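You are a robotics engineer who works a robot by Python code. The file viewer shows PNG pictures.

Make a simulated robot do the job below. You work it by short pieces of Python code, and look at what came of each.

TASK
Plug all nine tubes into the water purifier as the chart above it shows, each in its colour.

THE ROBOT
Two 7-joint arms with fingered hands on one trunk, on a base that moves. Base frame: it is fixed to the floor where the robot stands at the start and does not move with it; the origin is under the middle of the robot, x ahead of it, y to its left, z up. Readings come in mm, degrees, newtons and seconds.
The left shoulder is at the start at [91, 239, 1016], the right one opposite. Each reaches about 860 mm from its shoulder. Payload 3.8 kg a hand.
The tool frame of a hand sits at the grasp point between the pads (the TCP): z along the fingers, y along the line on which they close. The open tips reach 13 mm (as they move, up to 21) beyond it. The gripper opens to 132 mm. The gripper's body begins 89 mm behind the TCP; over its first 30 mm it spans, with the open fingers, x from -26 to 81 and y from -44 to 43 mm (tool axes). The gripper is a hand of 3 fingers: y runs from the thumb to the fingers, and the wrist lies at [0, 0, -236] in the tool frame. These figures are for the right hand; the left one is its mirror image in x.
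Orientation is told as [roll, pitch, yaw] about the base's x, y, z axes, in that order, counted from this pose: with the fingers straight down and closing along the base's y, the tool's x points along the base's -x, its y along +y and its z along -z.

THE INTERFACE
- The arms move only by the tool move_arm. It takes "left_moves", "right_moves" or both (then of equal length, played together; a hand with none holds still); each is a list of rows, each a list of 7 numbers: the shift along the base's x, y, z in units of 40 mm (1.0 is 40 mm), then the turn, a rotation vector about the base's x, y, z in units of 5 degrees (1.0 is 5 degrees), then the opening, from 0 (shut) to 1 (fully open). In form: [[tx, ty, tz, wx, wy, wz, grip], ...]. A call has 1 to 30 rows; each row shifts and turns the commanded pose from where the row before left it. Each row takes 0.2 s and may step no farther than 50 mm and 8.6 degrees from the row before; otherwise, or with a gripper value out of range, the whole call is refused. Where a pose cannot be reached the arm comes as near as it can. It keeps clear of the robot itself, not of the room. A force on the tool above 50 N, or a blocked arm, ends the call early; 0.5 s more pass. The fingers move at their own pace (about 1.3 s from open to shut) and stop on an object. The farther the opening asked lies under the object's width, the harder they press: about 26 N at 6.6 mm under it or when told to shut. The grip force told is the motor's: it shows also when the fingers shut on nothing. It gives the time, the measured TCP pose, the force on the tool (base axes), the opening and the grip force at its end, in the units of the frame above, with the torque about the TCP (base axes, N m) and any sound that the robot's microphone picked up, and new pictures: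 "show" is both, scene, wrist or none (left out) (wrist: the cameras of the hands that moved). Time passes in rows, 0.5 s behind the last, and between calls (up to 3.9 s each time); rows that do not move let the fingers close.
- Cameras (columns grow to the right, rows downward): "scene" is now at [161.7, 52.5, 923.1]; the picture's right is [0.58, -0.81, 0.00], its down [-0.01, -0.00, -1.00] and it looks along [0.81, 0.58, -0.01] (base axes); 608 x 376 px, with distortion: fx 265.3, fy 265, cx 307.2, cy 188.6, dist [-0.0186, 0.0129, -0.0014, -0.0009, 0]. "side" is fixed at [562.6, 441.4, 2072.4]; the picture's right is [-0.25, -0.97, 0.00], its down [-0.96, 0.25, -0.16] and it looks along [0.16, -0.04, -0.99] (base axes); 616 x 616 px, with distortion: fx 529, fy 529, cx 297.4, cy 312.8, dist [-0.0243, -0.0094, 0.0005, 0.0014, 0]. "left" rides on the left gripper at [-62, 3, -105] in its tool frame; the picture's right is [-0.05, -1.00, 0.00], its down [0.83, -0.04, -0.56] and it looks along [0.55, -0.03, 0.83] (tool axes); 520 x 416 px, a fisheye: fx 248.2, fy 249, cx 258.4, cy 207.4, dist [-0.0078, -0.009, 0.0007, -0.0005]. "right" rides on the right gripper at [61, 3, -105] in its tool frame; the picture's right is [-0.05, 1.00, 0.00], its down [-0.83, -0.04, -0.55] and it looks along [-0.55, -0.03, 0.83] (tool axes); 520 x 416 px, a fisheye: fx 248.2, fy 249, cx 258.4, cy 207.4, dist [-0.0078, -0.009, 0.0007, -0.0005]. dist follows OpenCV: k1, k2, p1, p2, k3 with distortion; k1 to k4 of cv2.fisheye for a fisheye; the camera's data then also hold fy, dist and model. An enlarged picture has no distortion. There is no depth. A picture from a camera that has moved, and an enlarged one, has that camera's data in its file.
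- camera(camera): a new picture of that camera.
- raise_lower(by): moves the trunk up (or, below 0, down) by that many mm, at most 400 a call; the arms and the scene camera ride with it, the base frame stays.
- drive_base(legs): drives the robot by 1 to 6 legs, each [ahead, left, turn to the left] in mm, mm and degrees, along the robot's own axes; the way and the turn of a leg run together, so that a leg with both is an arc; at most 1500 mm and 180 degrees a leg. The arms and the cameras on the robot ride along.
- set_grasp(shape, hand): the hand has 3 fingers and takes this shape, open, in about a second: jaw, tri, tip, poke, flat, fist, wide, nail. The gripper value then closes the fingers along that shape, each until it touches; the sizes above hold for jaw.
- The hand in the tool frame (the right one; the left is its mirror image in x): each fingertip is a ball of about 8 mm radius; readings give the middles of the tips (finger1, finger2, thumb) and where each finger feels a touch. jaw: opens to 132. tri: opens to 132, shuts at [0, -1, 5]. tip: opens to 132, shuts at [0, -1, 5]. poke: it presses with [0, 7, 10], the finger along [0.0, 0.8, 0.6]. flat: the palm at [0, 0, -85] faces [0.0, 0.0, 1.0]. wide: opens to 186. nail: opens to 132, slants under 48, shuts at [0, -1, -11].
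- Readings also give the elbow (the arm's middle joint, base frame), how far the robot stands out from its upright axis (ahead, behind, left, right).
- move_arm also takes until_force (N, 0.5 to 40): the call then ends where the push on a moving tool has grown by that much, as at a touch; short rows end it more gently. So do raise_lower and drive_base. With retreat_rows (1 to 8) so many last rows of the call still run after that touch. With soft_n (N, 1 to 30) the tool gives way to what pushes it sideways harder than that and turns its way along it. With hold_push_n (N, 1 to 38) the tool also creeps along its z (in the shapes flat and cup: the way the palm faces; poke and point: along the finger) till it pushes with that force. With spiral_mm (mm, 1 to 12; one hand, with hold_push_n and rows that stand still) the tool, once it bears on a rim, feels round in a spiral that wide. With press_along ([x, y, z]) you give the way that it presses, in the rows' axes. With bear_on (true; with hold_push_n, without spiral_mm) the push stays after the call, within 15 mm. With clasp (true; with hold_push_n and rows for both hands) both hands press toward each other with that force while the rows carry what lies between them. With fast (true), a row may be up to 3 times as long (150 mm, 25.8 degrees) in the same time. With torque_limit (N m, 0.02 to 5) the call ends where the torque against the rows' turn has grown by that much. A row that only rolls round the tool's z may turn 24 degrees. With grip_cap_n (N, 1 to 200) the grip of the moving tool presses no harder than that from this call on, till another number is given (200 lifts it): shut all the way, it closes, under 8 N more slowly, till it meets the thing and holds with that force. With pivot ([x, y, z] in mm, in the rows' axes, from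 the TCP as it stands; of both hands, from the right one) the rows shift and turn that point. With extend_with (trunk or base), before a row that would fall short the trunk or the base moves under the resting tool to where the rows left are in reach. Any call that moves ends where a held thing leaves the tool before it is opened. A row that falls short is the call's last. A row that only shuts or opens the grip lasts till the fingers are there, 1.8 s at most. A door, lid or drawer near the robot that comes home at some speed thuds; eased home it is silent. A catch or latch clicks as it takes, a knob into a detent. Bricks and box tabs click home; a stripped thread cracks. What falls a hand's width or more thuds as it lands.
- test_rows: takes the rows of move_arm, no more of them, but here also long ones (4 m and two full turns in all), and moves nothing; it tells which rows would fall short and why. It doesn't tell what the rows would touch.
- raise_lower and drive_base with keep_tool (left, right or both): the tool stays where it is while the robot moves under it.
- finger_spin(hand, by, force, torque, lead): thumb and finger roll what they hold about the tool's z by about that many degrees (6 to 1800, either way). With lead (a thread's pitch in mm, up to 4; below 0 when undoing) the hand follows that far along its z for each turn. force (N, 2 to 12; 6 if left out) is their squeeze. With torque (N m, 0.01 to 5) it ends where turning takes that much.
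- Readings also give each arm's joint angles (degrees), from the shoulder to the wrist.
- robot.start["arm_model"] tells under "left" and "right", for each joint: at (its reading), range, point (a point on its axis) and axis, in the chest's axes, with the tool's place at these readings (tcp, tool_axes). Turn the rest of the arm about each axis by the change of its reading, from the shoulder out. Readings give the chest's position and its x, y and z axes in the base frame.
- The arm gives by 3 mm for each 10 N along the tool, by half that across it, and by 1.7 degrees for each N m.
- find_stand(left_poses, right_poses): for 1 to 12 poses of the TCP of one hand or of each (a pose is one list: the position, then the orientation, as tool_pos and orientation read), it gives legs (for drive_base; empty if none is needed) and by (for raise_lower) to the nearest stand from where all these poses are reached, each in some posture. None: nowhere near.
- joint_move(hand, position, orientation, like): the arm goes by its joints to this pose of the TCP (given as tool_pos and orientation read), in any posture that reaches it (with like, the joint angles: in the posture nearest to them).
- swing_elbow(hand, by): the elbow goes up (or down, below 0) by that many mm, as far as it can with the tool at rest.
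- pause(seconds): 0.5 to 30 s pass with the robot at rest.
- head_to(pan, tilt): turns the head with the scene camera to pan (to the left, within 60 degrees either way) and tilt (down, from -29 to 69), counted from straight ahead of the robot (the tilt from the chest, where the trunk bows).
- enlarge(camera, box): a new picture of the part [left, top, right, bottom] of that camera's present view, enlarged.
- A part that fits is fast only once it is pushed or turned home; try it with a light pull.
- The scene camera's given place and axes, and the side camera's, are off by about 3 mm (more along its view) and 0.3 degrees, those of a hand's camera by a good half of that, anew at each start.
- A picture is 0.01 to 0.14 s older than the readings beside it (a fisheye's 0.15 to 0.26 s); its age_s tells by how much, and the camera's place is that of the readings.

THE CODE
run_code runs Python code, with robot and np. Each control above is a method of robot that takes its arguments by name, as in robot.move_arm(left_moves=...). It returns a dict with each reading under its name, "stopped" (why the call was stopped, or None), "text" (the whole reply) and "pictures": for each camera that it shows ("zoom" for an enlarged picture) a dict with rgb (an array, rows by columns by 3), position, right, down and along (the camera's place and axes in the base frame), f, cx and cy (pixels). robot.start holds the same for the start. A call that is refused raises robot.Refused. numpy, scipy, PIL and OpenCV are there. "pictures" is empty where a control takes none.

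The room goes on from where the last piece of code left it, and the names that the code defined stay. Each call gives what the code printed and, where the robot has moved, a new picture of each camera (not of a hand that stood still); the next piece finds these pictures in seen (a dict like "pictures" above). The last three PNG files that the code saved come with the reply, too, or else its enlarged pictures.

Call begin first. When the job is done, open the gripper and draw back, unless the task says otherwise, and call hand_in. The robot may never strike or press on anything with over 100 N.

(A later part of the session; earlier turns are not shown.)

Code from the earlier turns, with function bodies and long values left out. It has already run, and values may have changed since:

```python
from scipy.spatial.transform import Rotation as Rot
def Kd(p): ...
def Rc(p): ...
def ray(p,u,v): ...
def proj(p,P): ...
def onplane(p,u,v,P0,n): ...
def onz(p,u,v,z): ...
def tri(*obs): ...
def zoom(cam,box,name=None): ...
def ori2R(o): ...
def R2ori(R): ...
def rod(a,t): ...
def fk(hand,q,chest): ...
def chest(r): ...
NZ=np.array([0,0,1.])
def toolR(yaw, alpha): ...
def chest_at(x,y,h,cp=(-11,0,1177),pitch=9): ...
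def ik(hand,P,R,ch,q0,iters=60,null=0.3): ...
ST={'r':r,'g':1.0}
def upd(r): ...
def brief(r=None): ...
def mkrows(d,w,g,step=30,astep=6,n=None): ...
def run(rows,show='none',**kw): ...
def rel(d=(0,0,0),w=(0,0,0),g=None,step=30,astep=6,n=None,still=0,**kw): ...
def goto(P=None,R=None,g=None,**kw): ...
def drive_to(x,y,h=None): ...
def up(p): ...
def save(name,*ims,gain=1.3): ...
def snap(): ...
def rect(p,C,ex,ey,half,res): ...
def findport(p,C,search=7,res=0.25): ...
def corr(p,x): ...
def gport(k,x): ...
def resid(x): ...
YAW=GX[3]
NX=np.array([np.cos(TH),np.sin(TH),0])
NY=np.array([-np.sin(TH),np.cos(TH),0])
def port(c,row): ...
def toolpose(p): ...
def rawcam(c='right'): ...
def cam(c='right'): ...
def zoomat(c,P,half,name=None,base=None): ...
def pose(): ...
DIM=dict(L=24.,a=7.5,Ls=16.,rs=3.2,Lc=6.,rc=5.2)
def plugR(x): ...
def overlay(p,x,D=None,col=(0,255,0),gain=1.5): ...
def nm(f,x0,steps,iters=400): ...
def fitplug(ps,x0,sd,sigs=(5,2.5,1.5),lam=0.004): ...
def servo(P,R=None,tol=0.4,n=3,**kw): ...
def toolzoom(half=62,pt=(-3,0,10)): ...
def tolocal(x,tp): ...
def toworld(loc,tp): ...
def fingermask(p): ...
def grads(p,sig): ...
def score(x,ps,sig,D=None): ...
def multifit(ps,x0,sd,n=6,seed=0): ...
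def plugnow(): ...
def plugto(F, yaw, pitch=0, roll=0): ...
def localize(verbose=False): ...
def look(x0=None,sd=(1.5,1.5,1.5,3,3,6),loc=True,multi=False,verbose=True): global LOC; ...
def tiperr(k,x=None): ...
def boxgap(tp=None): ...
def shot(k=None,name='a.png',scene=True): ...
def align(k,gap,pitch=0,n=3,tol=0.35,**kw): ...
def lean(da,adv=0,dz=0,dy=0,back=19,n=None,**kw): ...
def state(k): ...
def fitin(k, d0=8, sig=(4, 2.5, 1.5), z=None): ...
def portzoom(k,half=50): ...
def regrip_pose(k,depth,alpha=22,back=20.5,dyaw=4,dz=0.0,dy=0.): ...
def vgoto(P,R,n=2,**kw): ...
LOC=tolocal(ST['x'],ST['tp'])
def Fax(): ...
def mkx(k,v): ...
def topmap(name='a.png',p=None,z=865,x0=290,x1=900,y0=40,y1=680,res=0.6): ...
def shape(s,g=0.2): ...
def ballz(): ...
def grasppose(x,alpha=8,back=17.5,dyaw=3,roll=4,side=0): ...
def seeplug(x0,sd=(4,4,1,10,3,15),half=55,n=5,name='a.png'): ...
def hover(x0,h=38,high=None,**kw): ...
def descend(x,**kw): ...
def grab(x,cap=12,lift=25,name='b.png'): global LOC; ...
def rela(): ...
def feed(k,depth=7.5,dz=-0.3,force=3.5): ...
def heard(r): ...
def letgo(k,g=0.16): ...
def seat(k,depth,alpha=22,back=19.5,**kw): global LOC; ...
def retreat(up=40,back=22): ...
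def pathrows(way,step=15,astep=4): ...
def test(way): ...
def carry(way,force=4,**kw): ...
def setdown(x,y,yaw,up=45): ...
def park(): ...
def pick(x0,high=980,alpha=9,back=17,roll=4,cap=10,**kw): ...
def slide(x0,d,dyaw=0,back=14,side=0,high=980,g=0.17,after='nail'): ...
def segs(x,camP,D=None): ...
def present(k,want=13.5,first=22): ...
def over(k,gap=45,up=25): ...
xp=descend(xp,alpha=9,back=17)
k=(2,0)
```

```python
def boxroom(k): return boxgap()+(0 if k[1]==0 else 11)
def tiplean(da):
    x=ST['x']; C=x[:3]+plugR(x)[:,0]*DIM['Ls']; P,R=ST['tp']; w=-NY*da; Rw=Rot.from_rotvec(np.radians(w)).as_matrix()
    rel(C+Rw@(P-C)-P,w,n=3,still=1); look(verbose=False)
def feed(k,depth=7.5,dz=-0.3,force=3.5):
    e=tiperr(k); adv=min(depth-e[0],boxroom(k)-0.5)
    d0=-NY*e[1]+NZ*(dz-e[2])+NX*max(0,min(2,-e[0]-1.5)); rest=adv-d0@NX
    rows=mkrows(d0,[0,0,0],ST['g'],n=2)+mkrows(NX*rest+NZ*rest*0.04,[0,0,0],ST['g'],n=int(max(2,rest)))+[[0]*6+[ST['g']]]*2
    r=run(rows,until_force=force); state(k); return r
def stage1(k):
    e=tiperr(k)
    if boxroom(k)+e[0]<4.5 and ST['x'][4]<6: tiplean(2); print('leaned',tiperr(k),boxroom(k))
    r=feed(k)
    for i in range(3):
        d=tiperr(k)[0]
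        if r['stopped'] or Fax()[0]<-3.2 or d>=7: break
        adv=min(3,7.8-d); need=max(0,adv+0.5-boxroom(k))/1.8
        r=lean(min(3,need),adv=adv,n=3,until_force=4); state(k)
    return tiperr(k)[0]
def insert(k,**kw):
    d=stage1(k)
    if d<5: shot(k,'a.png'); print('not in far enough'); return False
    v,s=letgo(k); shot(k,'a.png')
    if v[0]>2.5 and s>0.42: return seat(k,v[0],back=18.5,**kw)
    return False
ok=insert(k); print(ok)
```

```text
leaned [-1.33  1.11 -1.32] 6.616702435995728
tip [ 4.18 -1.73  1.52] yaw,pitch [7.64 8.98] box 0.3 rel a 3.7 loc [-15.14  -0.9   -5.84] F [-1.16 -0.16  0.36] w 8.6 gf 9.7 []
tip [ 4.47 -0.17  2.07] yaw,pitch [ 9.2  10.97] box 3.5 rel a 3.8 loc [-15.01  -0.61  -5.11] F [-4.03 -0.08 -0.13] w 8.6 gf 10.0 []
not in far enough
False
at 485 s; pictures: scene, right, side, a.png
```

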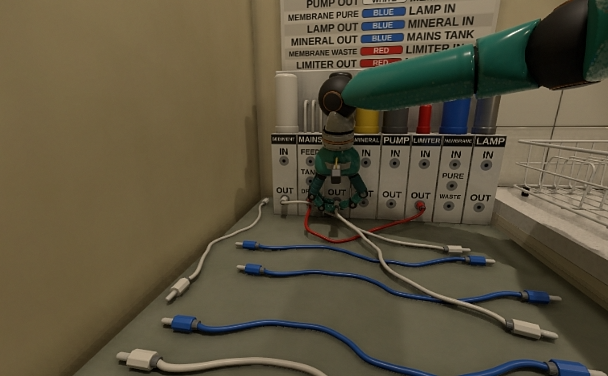

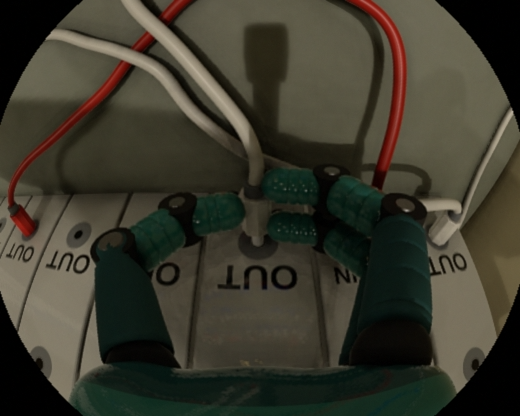

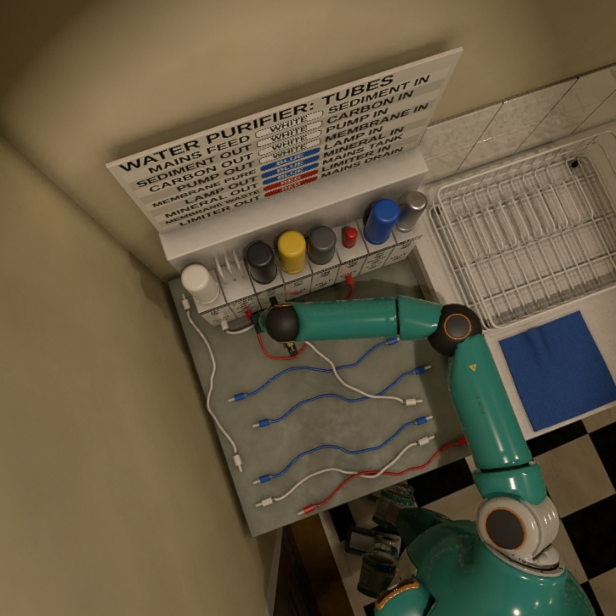

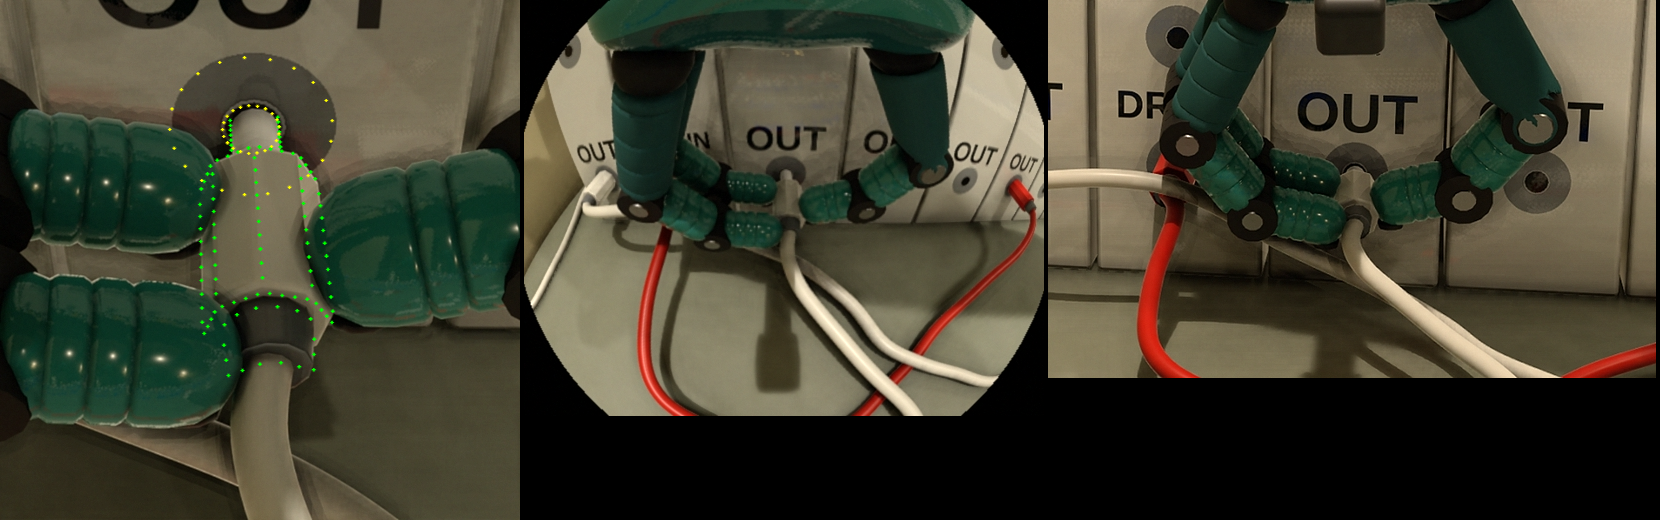

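```python
r=rel(NX*1.5+NZ*2.5,n=3,still=2,until_force=4); state(k)
r=rel(NX*1.0+NZ*1.0,n=2,still=2,until_force=4); state(k); shot(k,'a.png')
```

```text
tip [ 6.11 -0.14  1.33] yaw,pitch [9.31 8.01] box 2.5 rel a 6.6 loc [-15.36  -0.56  -3.71] F [-4.55  0.66 -2.13] w 8.5 gf 9.8 []
tip [ 6.99 -0.05  1.8 ] yaw,pitch [8.94 7.37] box 1.6 rel a 7.3 loc [-15.19  -0.7   -3.49] F [-3.86 -0.38 -0.91] w 8.2 gf 10.4 []
at 487 s; pictures: scene, side, a.png
```

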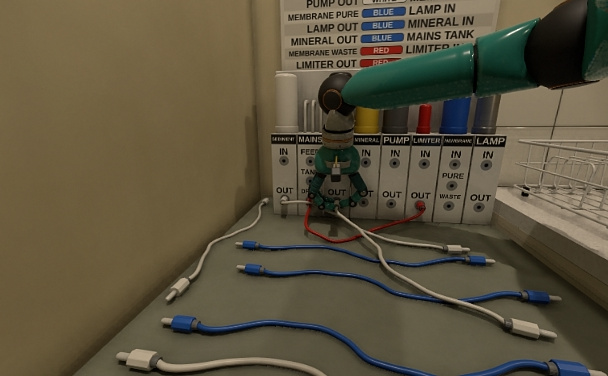

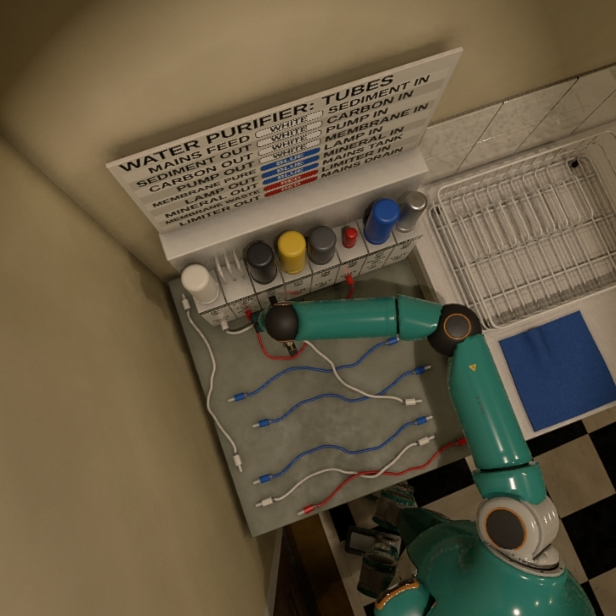

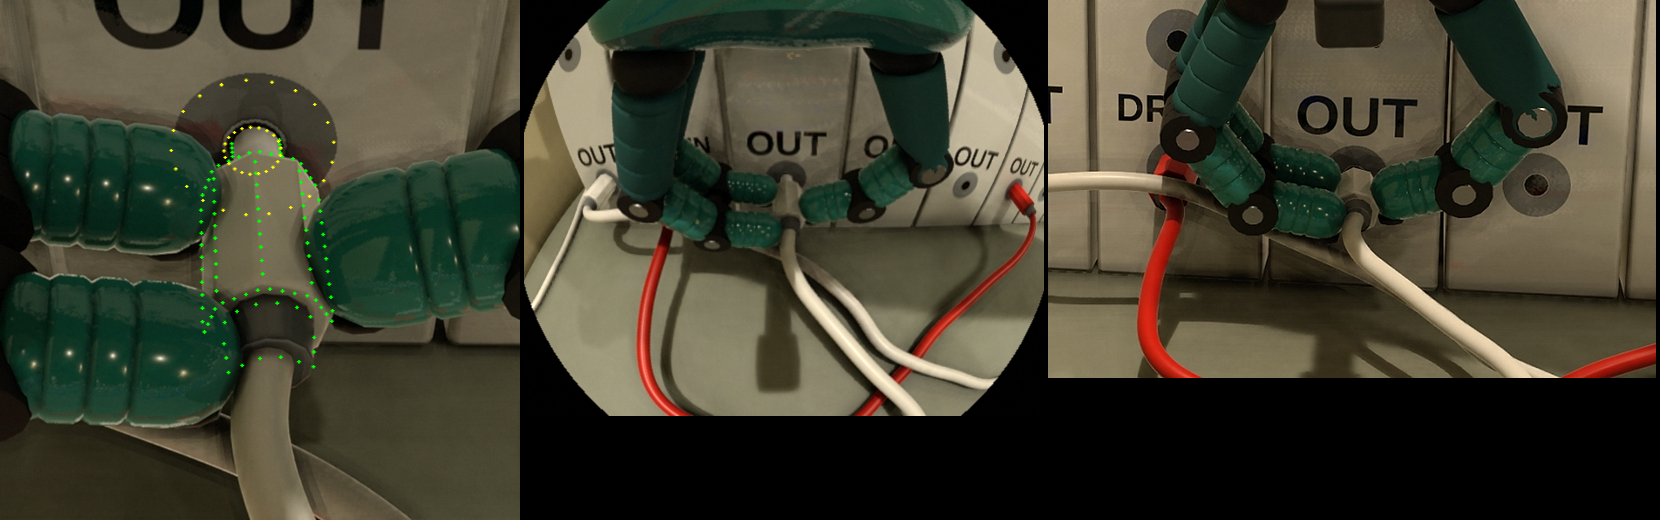

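```python
def stage1(k):
    e=tiperr(k)
    if boxroom(k)+e[0]<3.5 and ST['x'][4]<6: tiplean(1.5); print('leaned',tiperr(k),boxroom(k))
    r=feed(k)
    for i in range(4):
        d=tiperr(k)[0]
        if d>=6.8 or Fax()[0]<-7 or (d<3 and Fax()[0]<-2.5): break
        adv=min(2.5,7.8-d) if Fax()[0]>-3 else 1.0; need=min(3,max(0,adv+0.5-boxroom(k))/1.8)
        r=lean(need,adv=adv,dz=0.5*need+float(np.clip((ST['x'][4]-5)*0.3,0,1.5)),n=3,until_force=4); state(k)
    return tiperr(k)[0]
v,s=letgo(k); shot(k,'a.png')
if v[0]>2.5 and s>0.42: ok=seat(k,v[0],back=18.5); print(ok)
```

```text
free in port: depth,yaw,pitch,roll,dy,dz [ 6.06  8.82  2.24 15.95 -0.52  0.16] 0.63
regrip err [-1.29 -0.1  -0.23]
w 8.0 [[9.9, 0.9, -11.4], None, [-0.5, -10.7, -9.9]]
12.4 [-12.37  -0.98   2.  ] []
13.9 [-14.39  -0.96   2.55] []
15.4 [-14.19  -1.29   2.39] []
16.9 [-15.43  -1.12   2.59] []
18.4 [-13.61  -1.49   2.62] ['heard: snap']
pull [1.98 2.33 2.06] []
pull [3.7  3.3  3.42] []
final [16.76  6.47  4.03 11.07  0.17  0.23] 0.63
True
at 505 s; pictures: scene, right, side, a.png, b.png
```

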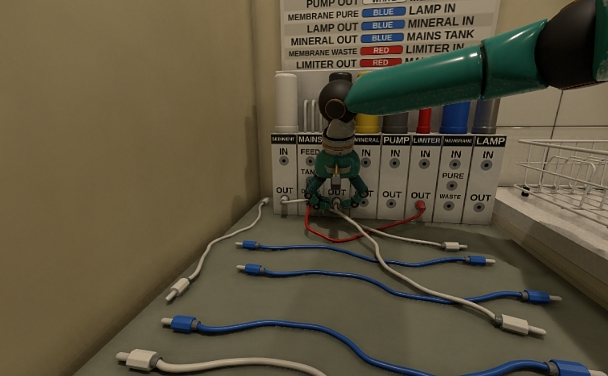

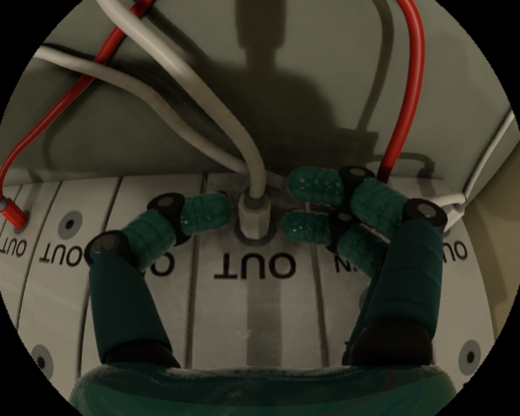

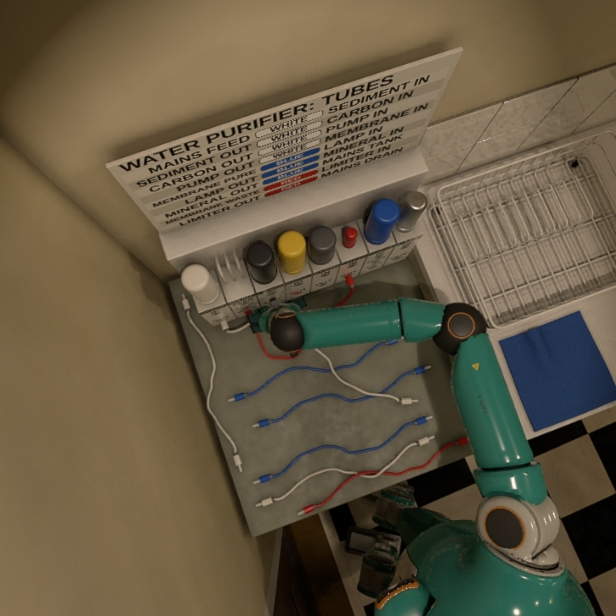

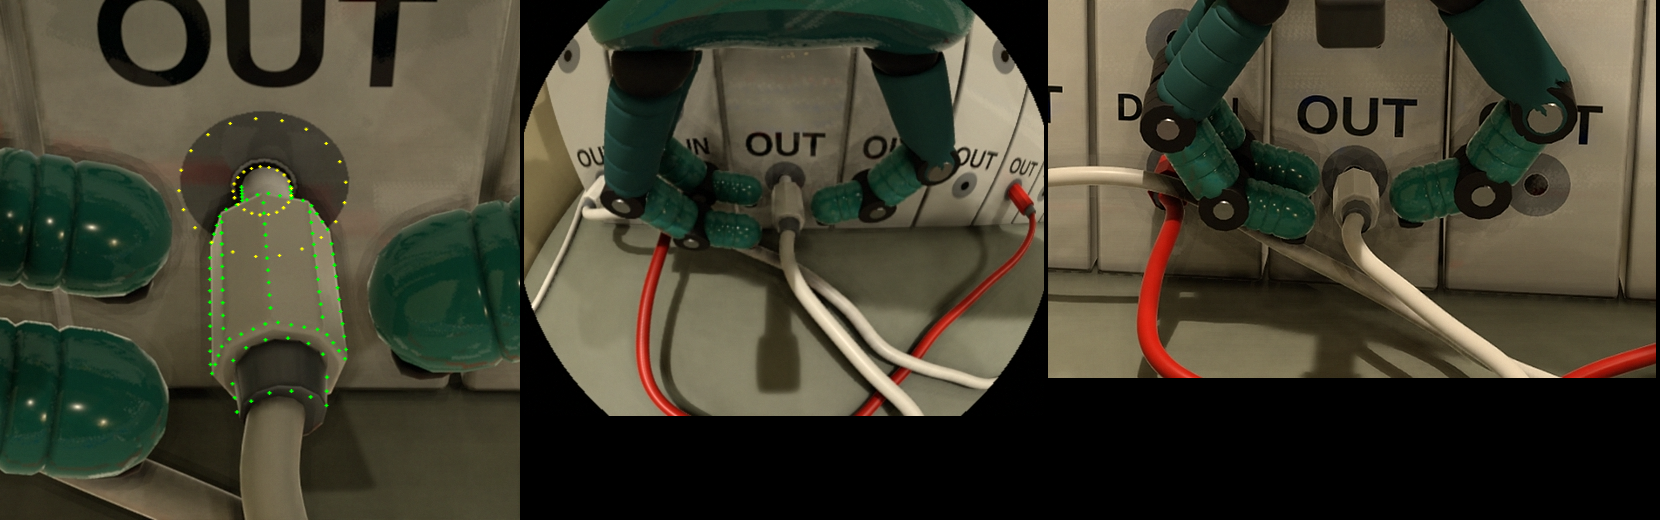

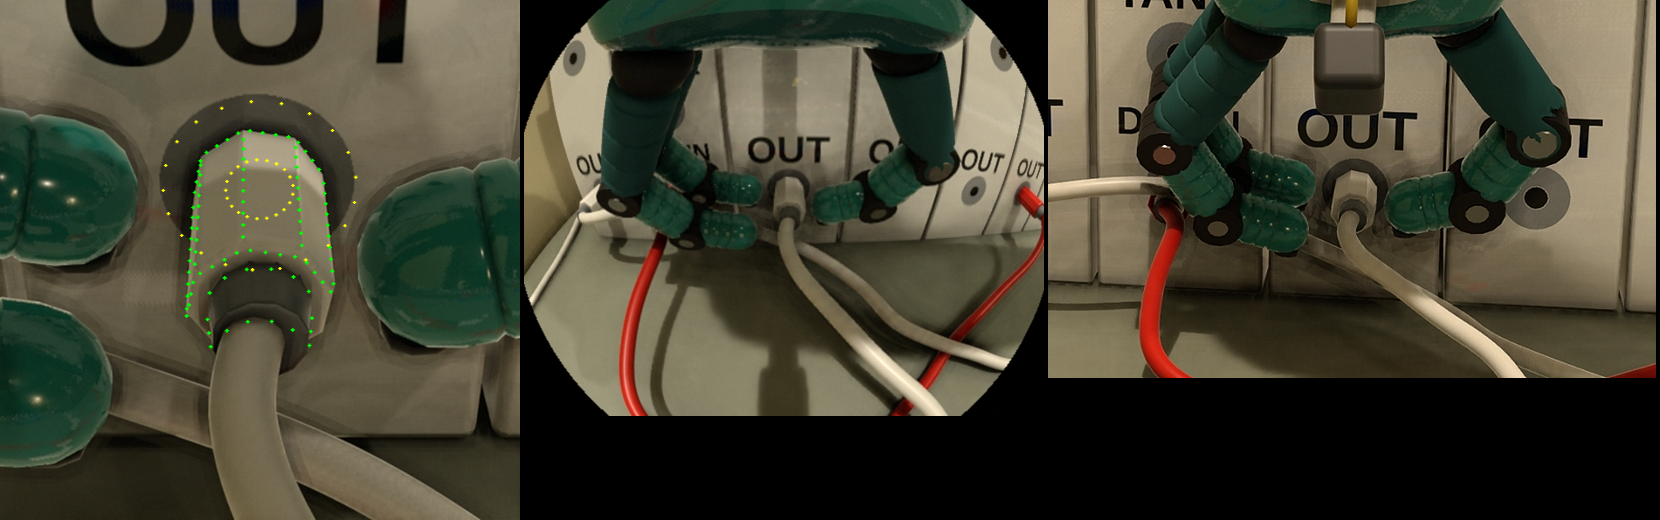

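```python
retreat(); park(); topmap('a.png'); save('b.png',zoom('scene',[220,140,540,338])['rgb'])
```

```text
at 511 s; pictures: scene, right, side, a.png, b.png
```

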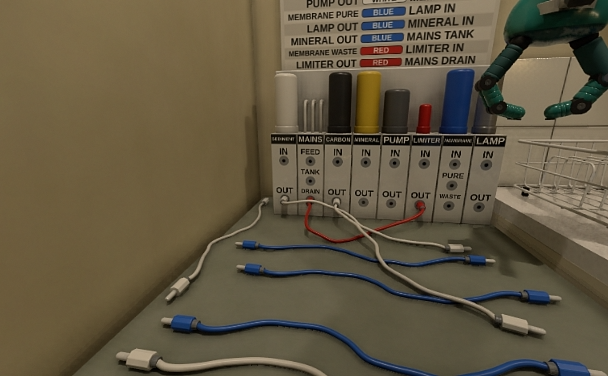

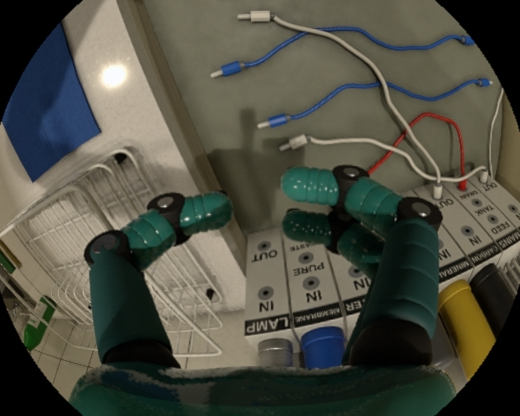

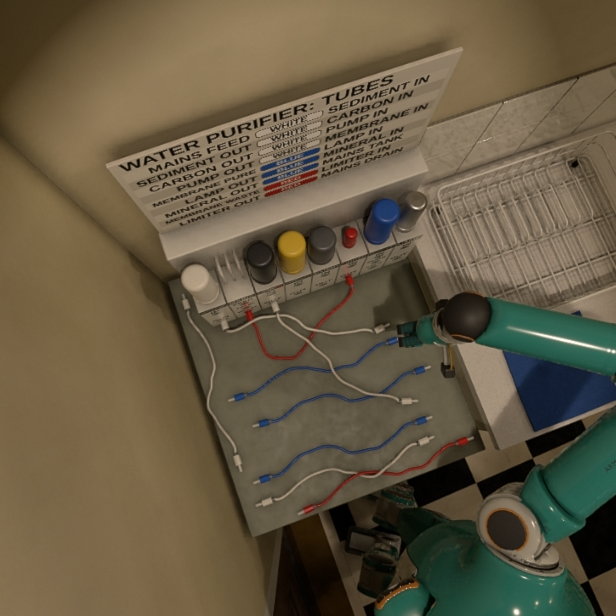

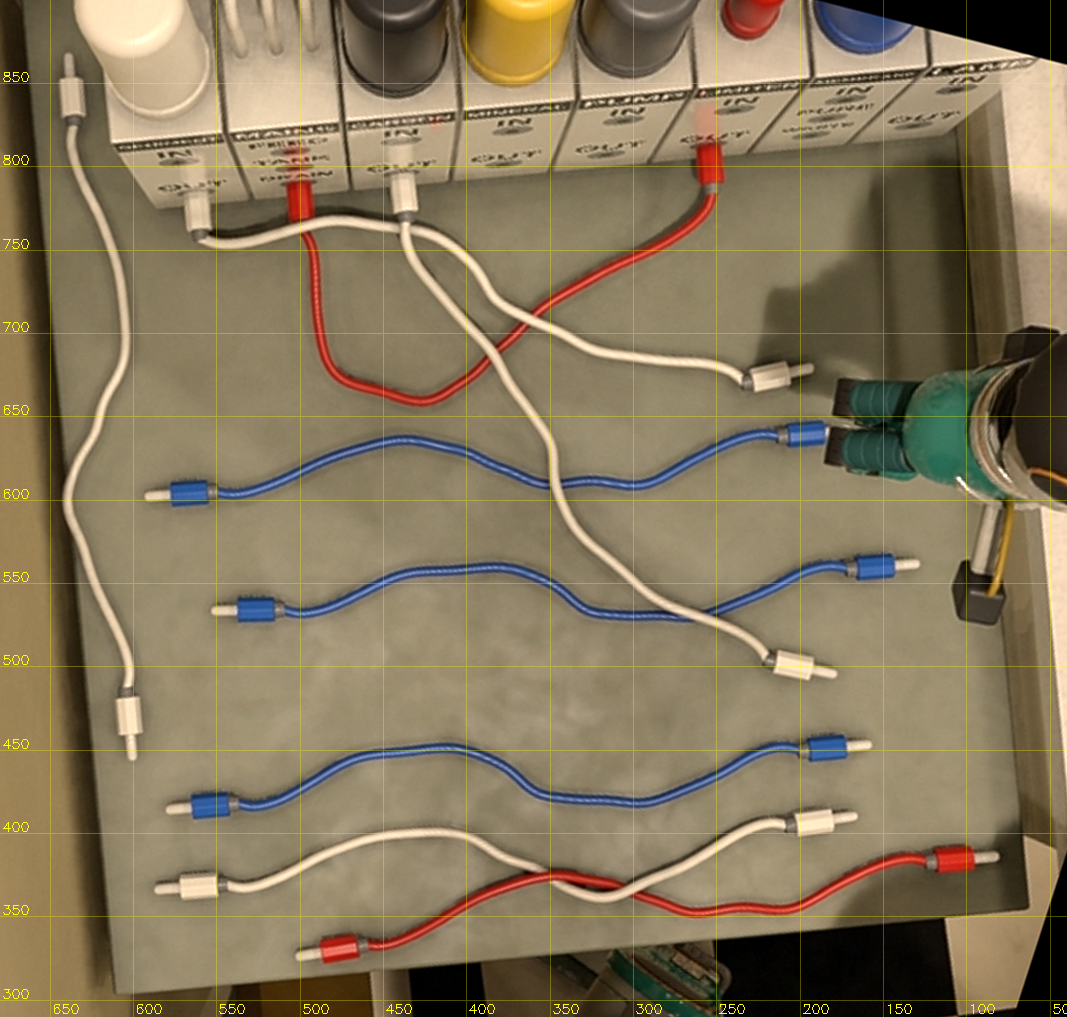

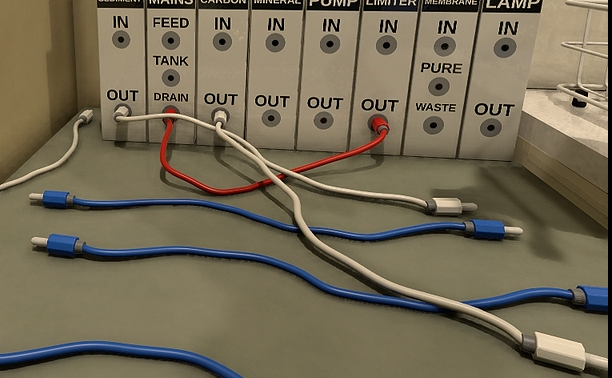

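```python
xp=slide([642,185,865,-86,0,0],[-26,-4],0,back=14,side=-1)
xp=pick(xp,high=None,alpha=11,back=18)
k=(3,0)
if xp is not None and ST['r']['right_gripper_width']>5:
    carry([[620,200,950,-80],[670,290,970,-40],[715,360,960,-5],over(k)])
    present(k); topmap('c.png',res=0.9)
```

```text
seen [644.89 187.14 864.57 -84.14  -0.76  11.4 ] [np.float64(0.65), np.float64(0.65), np.float64(0.65), np.float64(0.65), np.float64(0.65)]
seen [644.63 184.58 865.09 -84.75   0.53  11.6 ] [np.float64(0.63), np.float64(0.63)]
STOPPED stopped in row 5 (right hand): the force on the tool changed by as much as was asked; the commanded pose now lies on the row's line, as far along as the tool got
down: off [-0.26  0.17  1.46] [None, None, [4.9, -21.8, 14.3]]
11.3
seen [618.18 179.36 864.98 -89.55   1.23  21.39] [np.float64(0.67), np.float64(0.67), np.float64(0.67), np.float64(0.67), np.float64(0.67)]
seen [618.92 178.48 865.39 -89.49   0.19  22.02] [np.float64(0.66), np.float64(0.65)]
STOPPED stopped in row 6 (right hand): the force on the tool changed by as much as was asked; the commanded pose now lies on the row's line, as far along as the tool got
down: off [0.43 1.8  0.68] None
w 8.0 gf 9.5 [[12.0, 8.5, -11.1], [-12.7, 12.1, -10.6], [0.1, -16.5, -11.6]] [[13.2, 1.9, -8.1], [-14.1, 6.0, -6.7], [1.1, -8.3, -10.8]]
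plug [617.58 179.59 864.27 -80.74  -0.07  25.02] score 0.58 loc [-17.72  -0.49  -2.79] rel alpha 11.7 rel yaw 5.7
w 6.9 [[11.1, 1.6, -10.0], [-12.9, 5.4, -8.2], [1.6, -9.3, -9.6]] None
plug [620.04 180.01 888.64 -83.01   1.2   21.97] score 0.54 loc [-17.09  -0.35  -3.09] rel alpha 10.4 rel yaw 3.5
carried to [750.68 371.28 925.1    5.71  -0.43  18.23] w 6.8 q [ 48.  89. -44.  95.  82. -80. -12.] None
tip [-22.71   1.     1.67] yaw,pitch [5.21 4.46] box 31.3 F [0.1, -0.3, -1.0]
tip [-4.99 -0.63 -3.93] yaw,pitch [5.28 3.51] box 14.2 F [0.0, 0.9, 0.0]
tip [-1.4  -0.43 -0.55] yaw,pitch [5.23 3.97] box 11.8 F [-0.2, -0.6, -1.4]
tip [-2.16  0.92 -0.27] yaw,pitch [5.22 3.92] box 12.8 F [0.2, 0.9, 0.3]
rel 9.4 [-19.1   -0.47  -1.06] 6.8 score 0.63
at 557 s; pictures: scene, right, side, b.png, a.png, c.png
```

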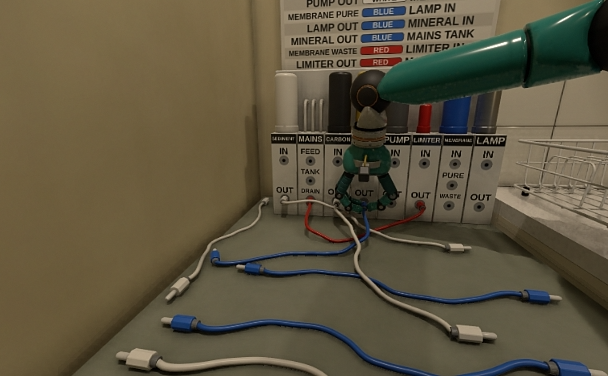

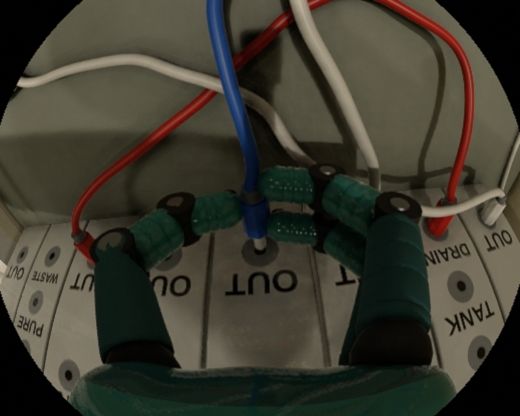

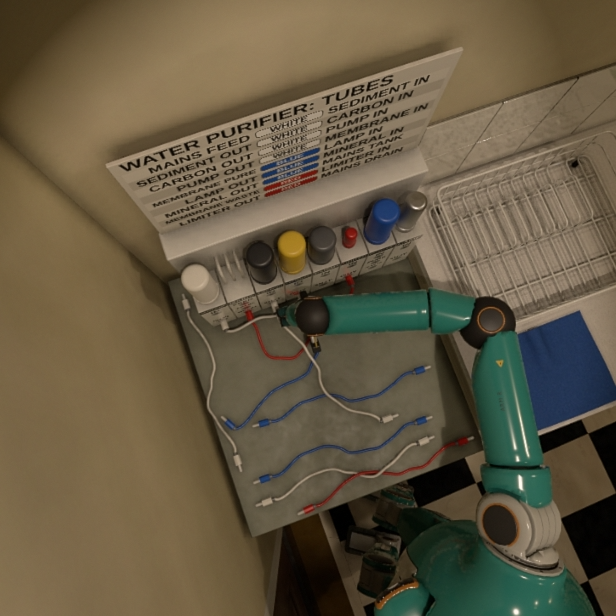

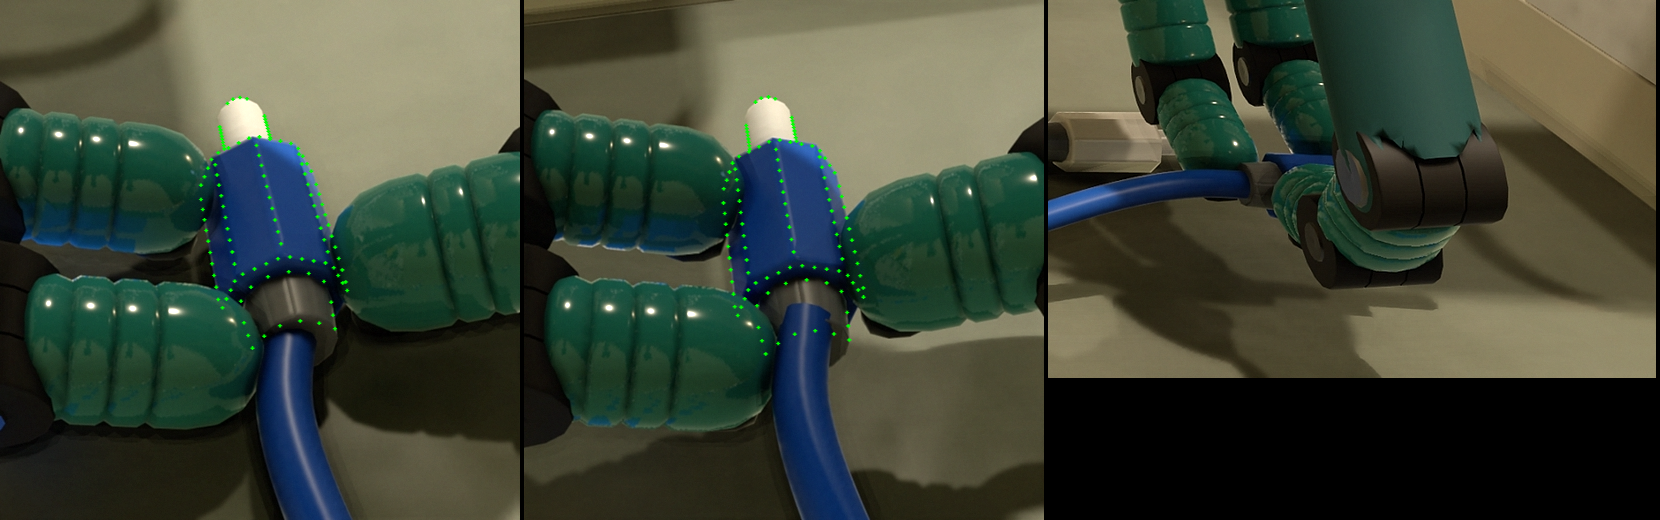

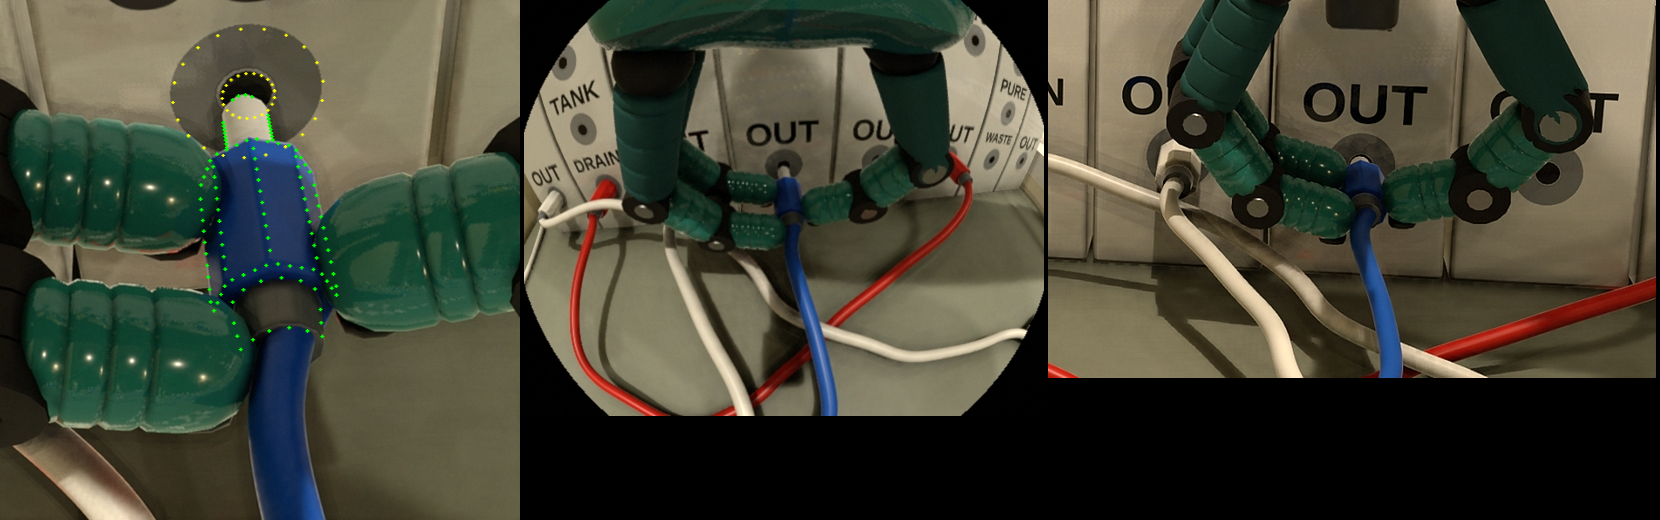

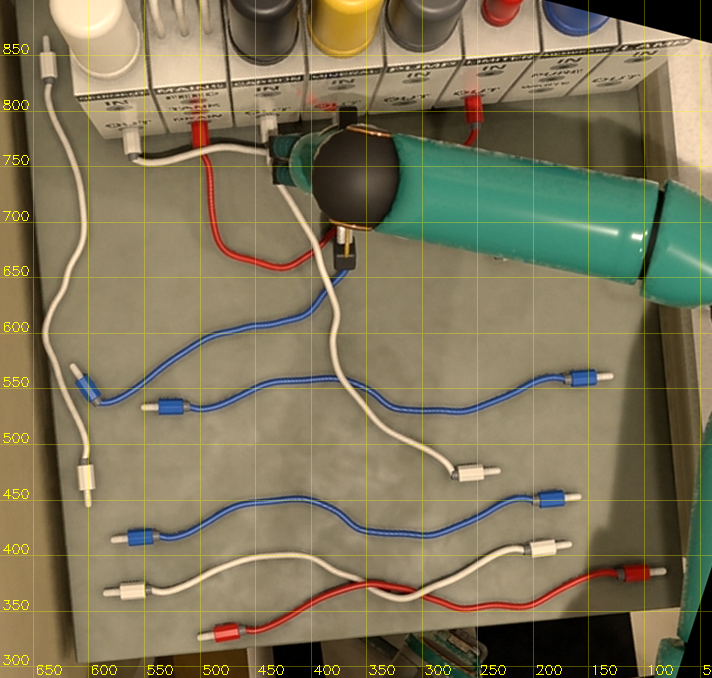

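```python
ok=insert(k); print(ok)
```

```text
tip [ 6.47 -0.19 -0.15] yaw,pitch [4.47 3.74] box 4.1 rel a 9.6 loc [-18.78  -0.6   -0.07] F [-0.5  -0.21 -0.81] w 6.5 gf 7.0 []
tip [ 7.42 -0.04 -0.45] yaw,pitch [5.89 3.64] box 3.3 rel a 9.8 loc [-18.74  -0.3    0.  ] F [-1.06  0.2   0.26] w 6.5 gf 7.7 []
free in port: depth,yaw,pitch,roll,dy,dz [ 4.88  2.83  8.82 15.77  0.06 -0.24] 0.65
regrip err [-0.9  -0.19  0.31]
w 9.2 [[10.6, 2.1, -10.3], None, [0.9, -8.9, -10.4]]
STOPPED stopped in row 11 (right hand): the force on the tool changed by as much as was asked; the commanded pose now lies on the row's line, as far along as the tool got
13.6 [-4.73 -0.04  1.3 ] []
15.1 [-6.62 -0.14  0.15] []
16.6 [-9.05 -0.64 -0.23] []
18.1 [-10.97  -1.22   0.74] []
19.6 [-13.2   -1.47  -0.24] []
21.1 [-15.41  -1.95   0.19] []
22.6 [-18.83  -2.64  -0.28] []
24.1 [-19.05  -3.05   0.53] []
25.6 [-21.47  -2.82  -0.14] []
(array([ 5.27, 10.24,  0.21,  4.28, -0.05,  0.4 ]), np.float64(0.43802905398751657))
False
at 577 s; pictures: scene, right, side, a.png, b.png
```

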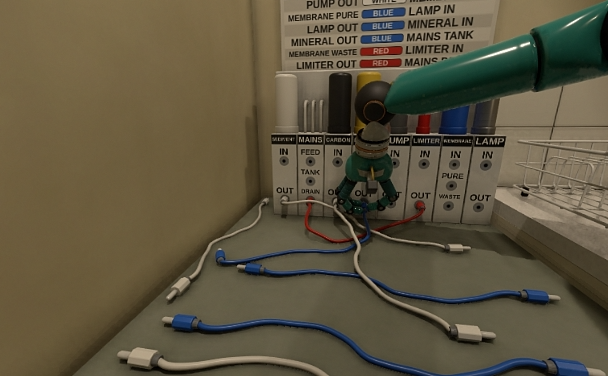

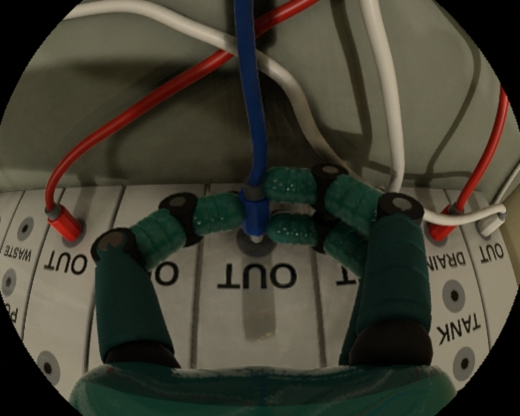

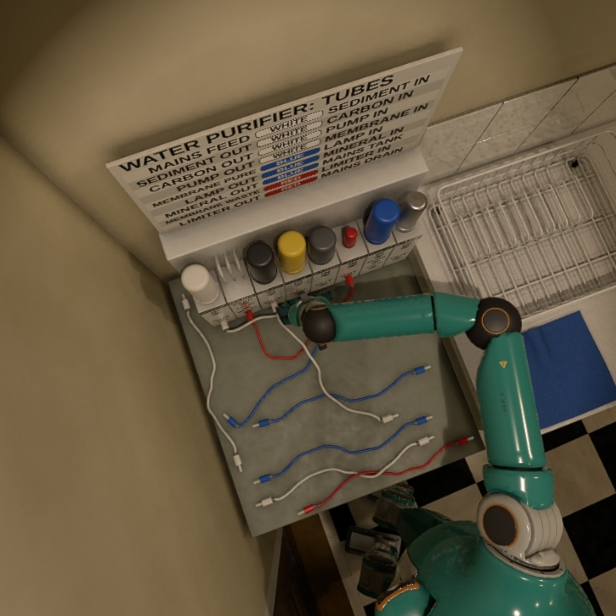

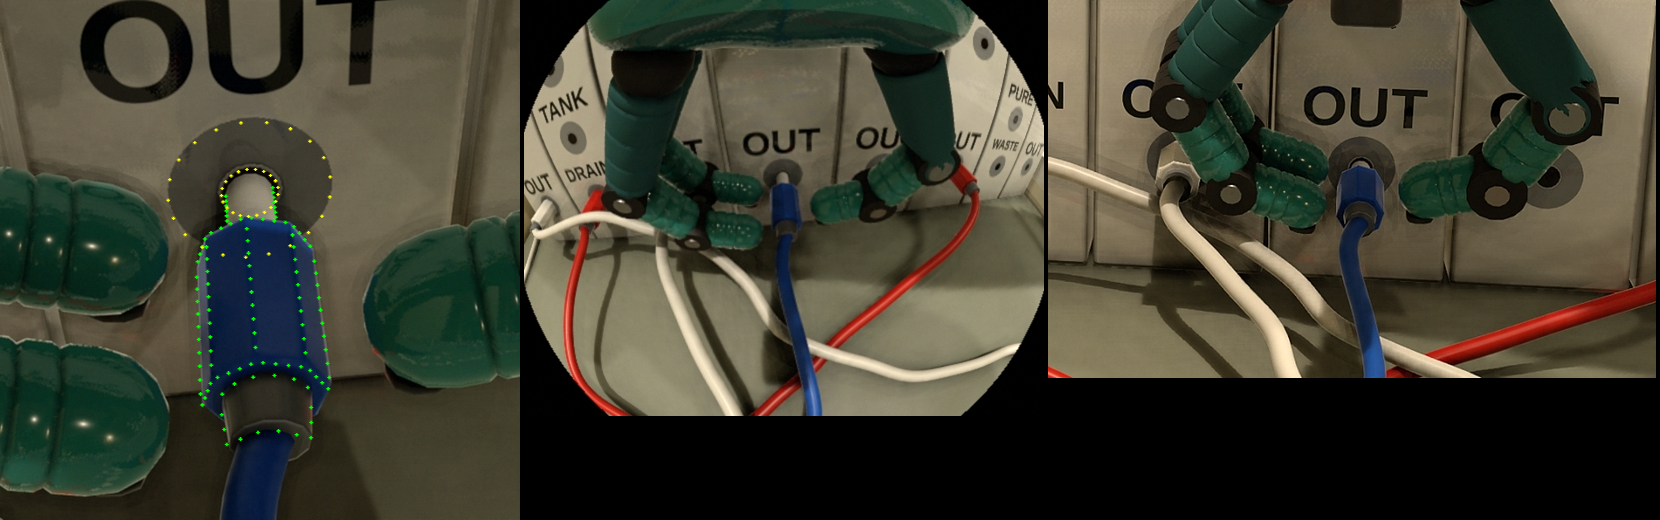

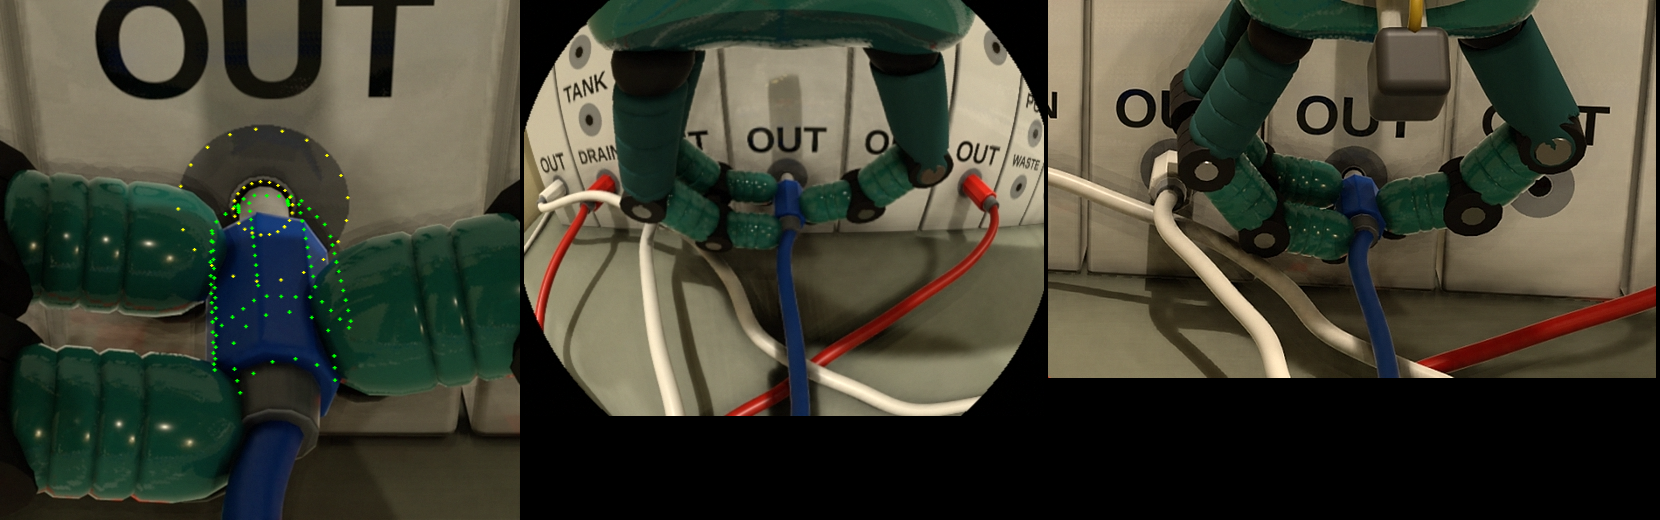

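```python
for i in range(8):
    b=min(4,(-Fax()[0]-1.5)/2.2)
    if b<0.4: break
    r=rel(-NX*b,n=3,still=2); print(Fax())
def fitin(k,d0=8,sig=(4,2.5,1.5),z=None,pits=(2,12)):
    z=z or ST['z']; best=None
    def mk(v):
        x=np.r_[0,0,0,v[1],v[2],v[3]]; x[:3]=port(*k)+NY*v[4]+NZ*v[5]-plugR(x)[:,0]*(DIM['Ls']-v[0]); return x
    for d in (d0-2,min(d0+2,16)):
     for pi in pits:
      for ro in (-15,0,15):
        v=np.array([d,YAW,pi,ro,0,0.]); pr=lambda v:0.004*(((v[1]-YAW)/5)**2+((v[2]-2)/8)**2+(v[4]/.4)**2+(v[5]/.5)**2)
        for s in sig: v,f=nm(lambda v:-score(mk(v),[z],s)+pr(v),v,np.array([1.5,3,3,6,.4,.4])*s/4,170)
        if best is None or f<best[0]: best=(f,v)
    ST['x']=mk(best[1]); return best[1],-best[0]
portzoom(k,60); print(fitin(k,7,pits=(10,20))); LOC=tolocal(ST['x'],ST['tp']); print(LOC[0],rela()); shot(k); brief()
```

```text
[-15.58  -2.33  -0.17]
[-7.74 -1.61  0.05]
[-2.67 -0.53  0.51]
[-1.25 -0.53  0.87]
(array([ 5.24,  8.65,  6.7 , 10.55, -0.03,  0.06]), np.float64(0.5394956293817064))
[-13.16  -0.9   -5.2 ] 15.647846480784555
t 581.5 pos [775.6, 376.7, 888.2] ori [-0.1, -22.4, 9.3] F [-1.19, -0.65, 0.87] w 7.0 gf 15.6 q [ 45.  88. -48.  96.  67. -70. -12.] elb [ 609.   84. 1174.] stop None
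   > right_touch: [[10.3, 4.0, -10.0], [-13.7, 6.3, -5.6], [-1.4, -8.4, -10.2]]
at 582 s; pictures: scene, side, a.png
```

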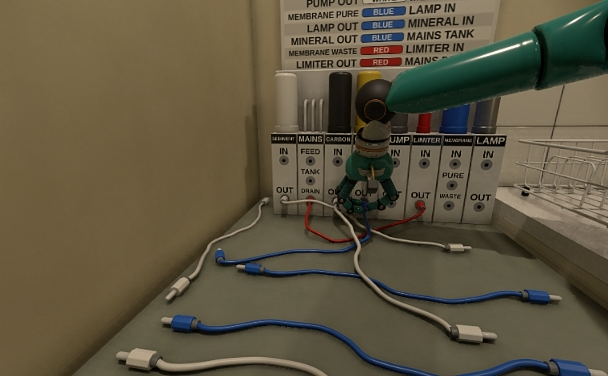

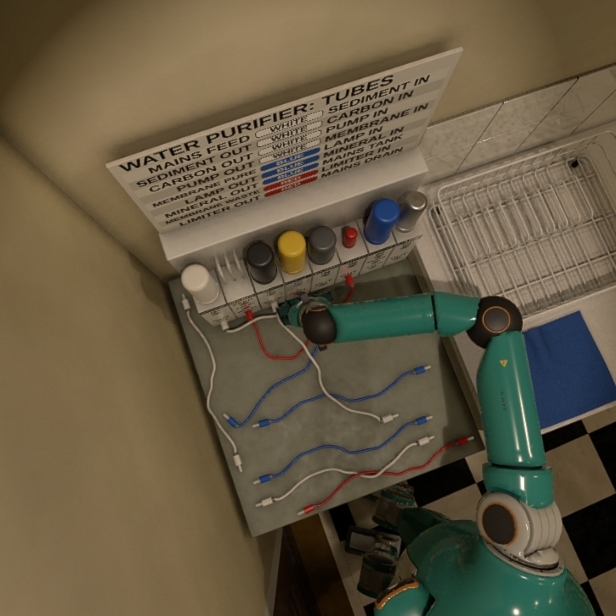

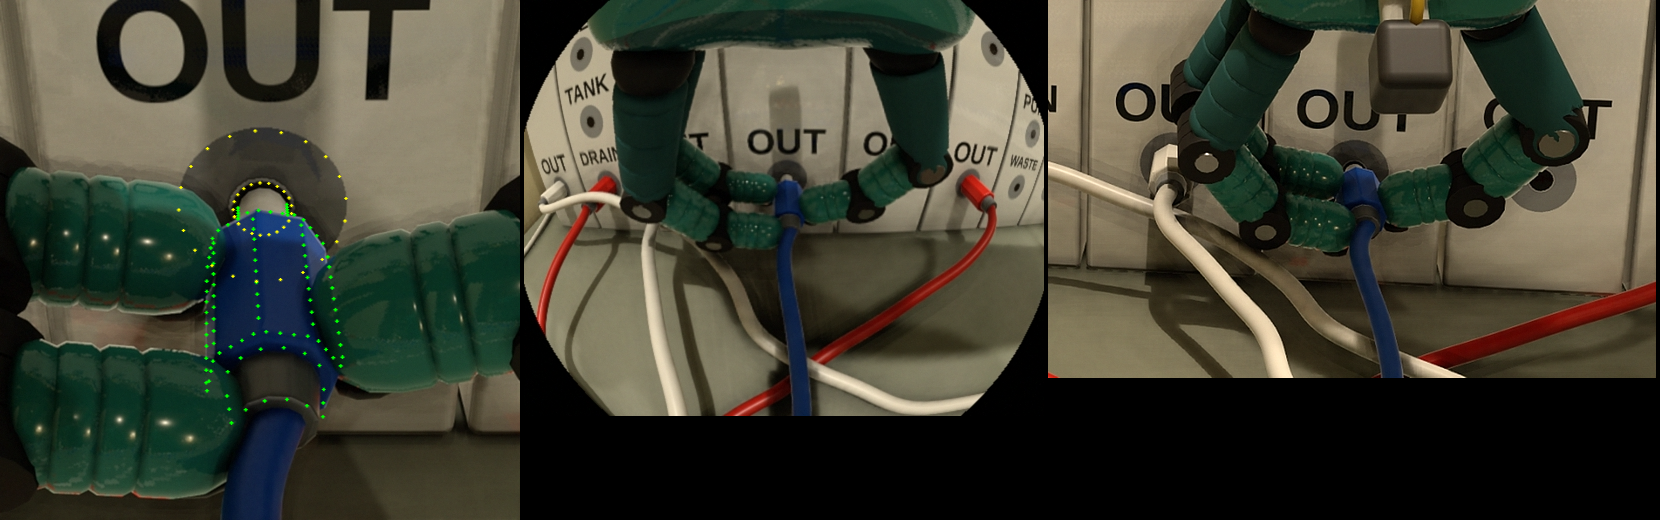

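```python
r=rel(NZ*3.5+NY*1.2,n=4,still=2,until_force=5); print(Fax())
r=rel(NX*3.5,n=4,still=2,until_force=7); print(Fax())
portzoom(k,60); print(fitin(k,7)); shot(k)
```

```text
[-2.65 -1.28 -2.14]
[-6.14 -1.2  -1.02]
(array([ 8.48,  8.05,  6.14, 13.79, -0.22,  0.12]), np.float64(0.5259228785720176))
at 584 s; pictures: scene, right, side, a.png
```

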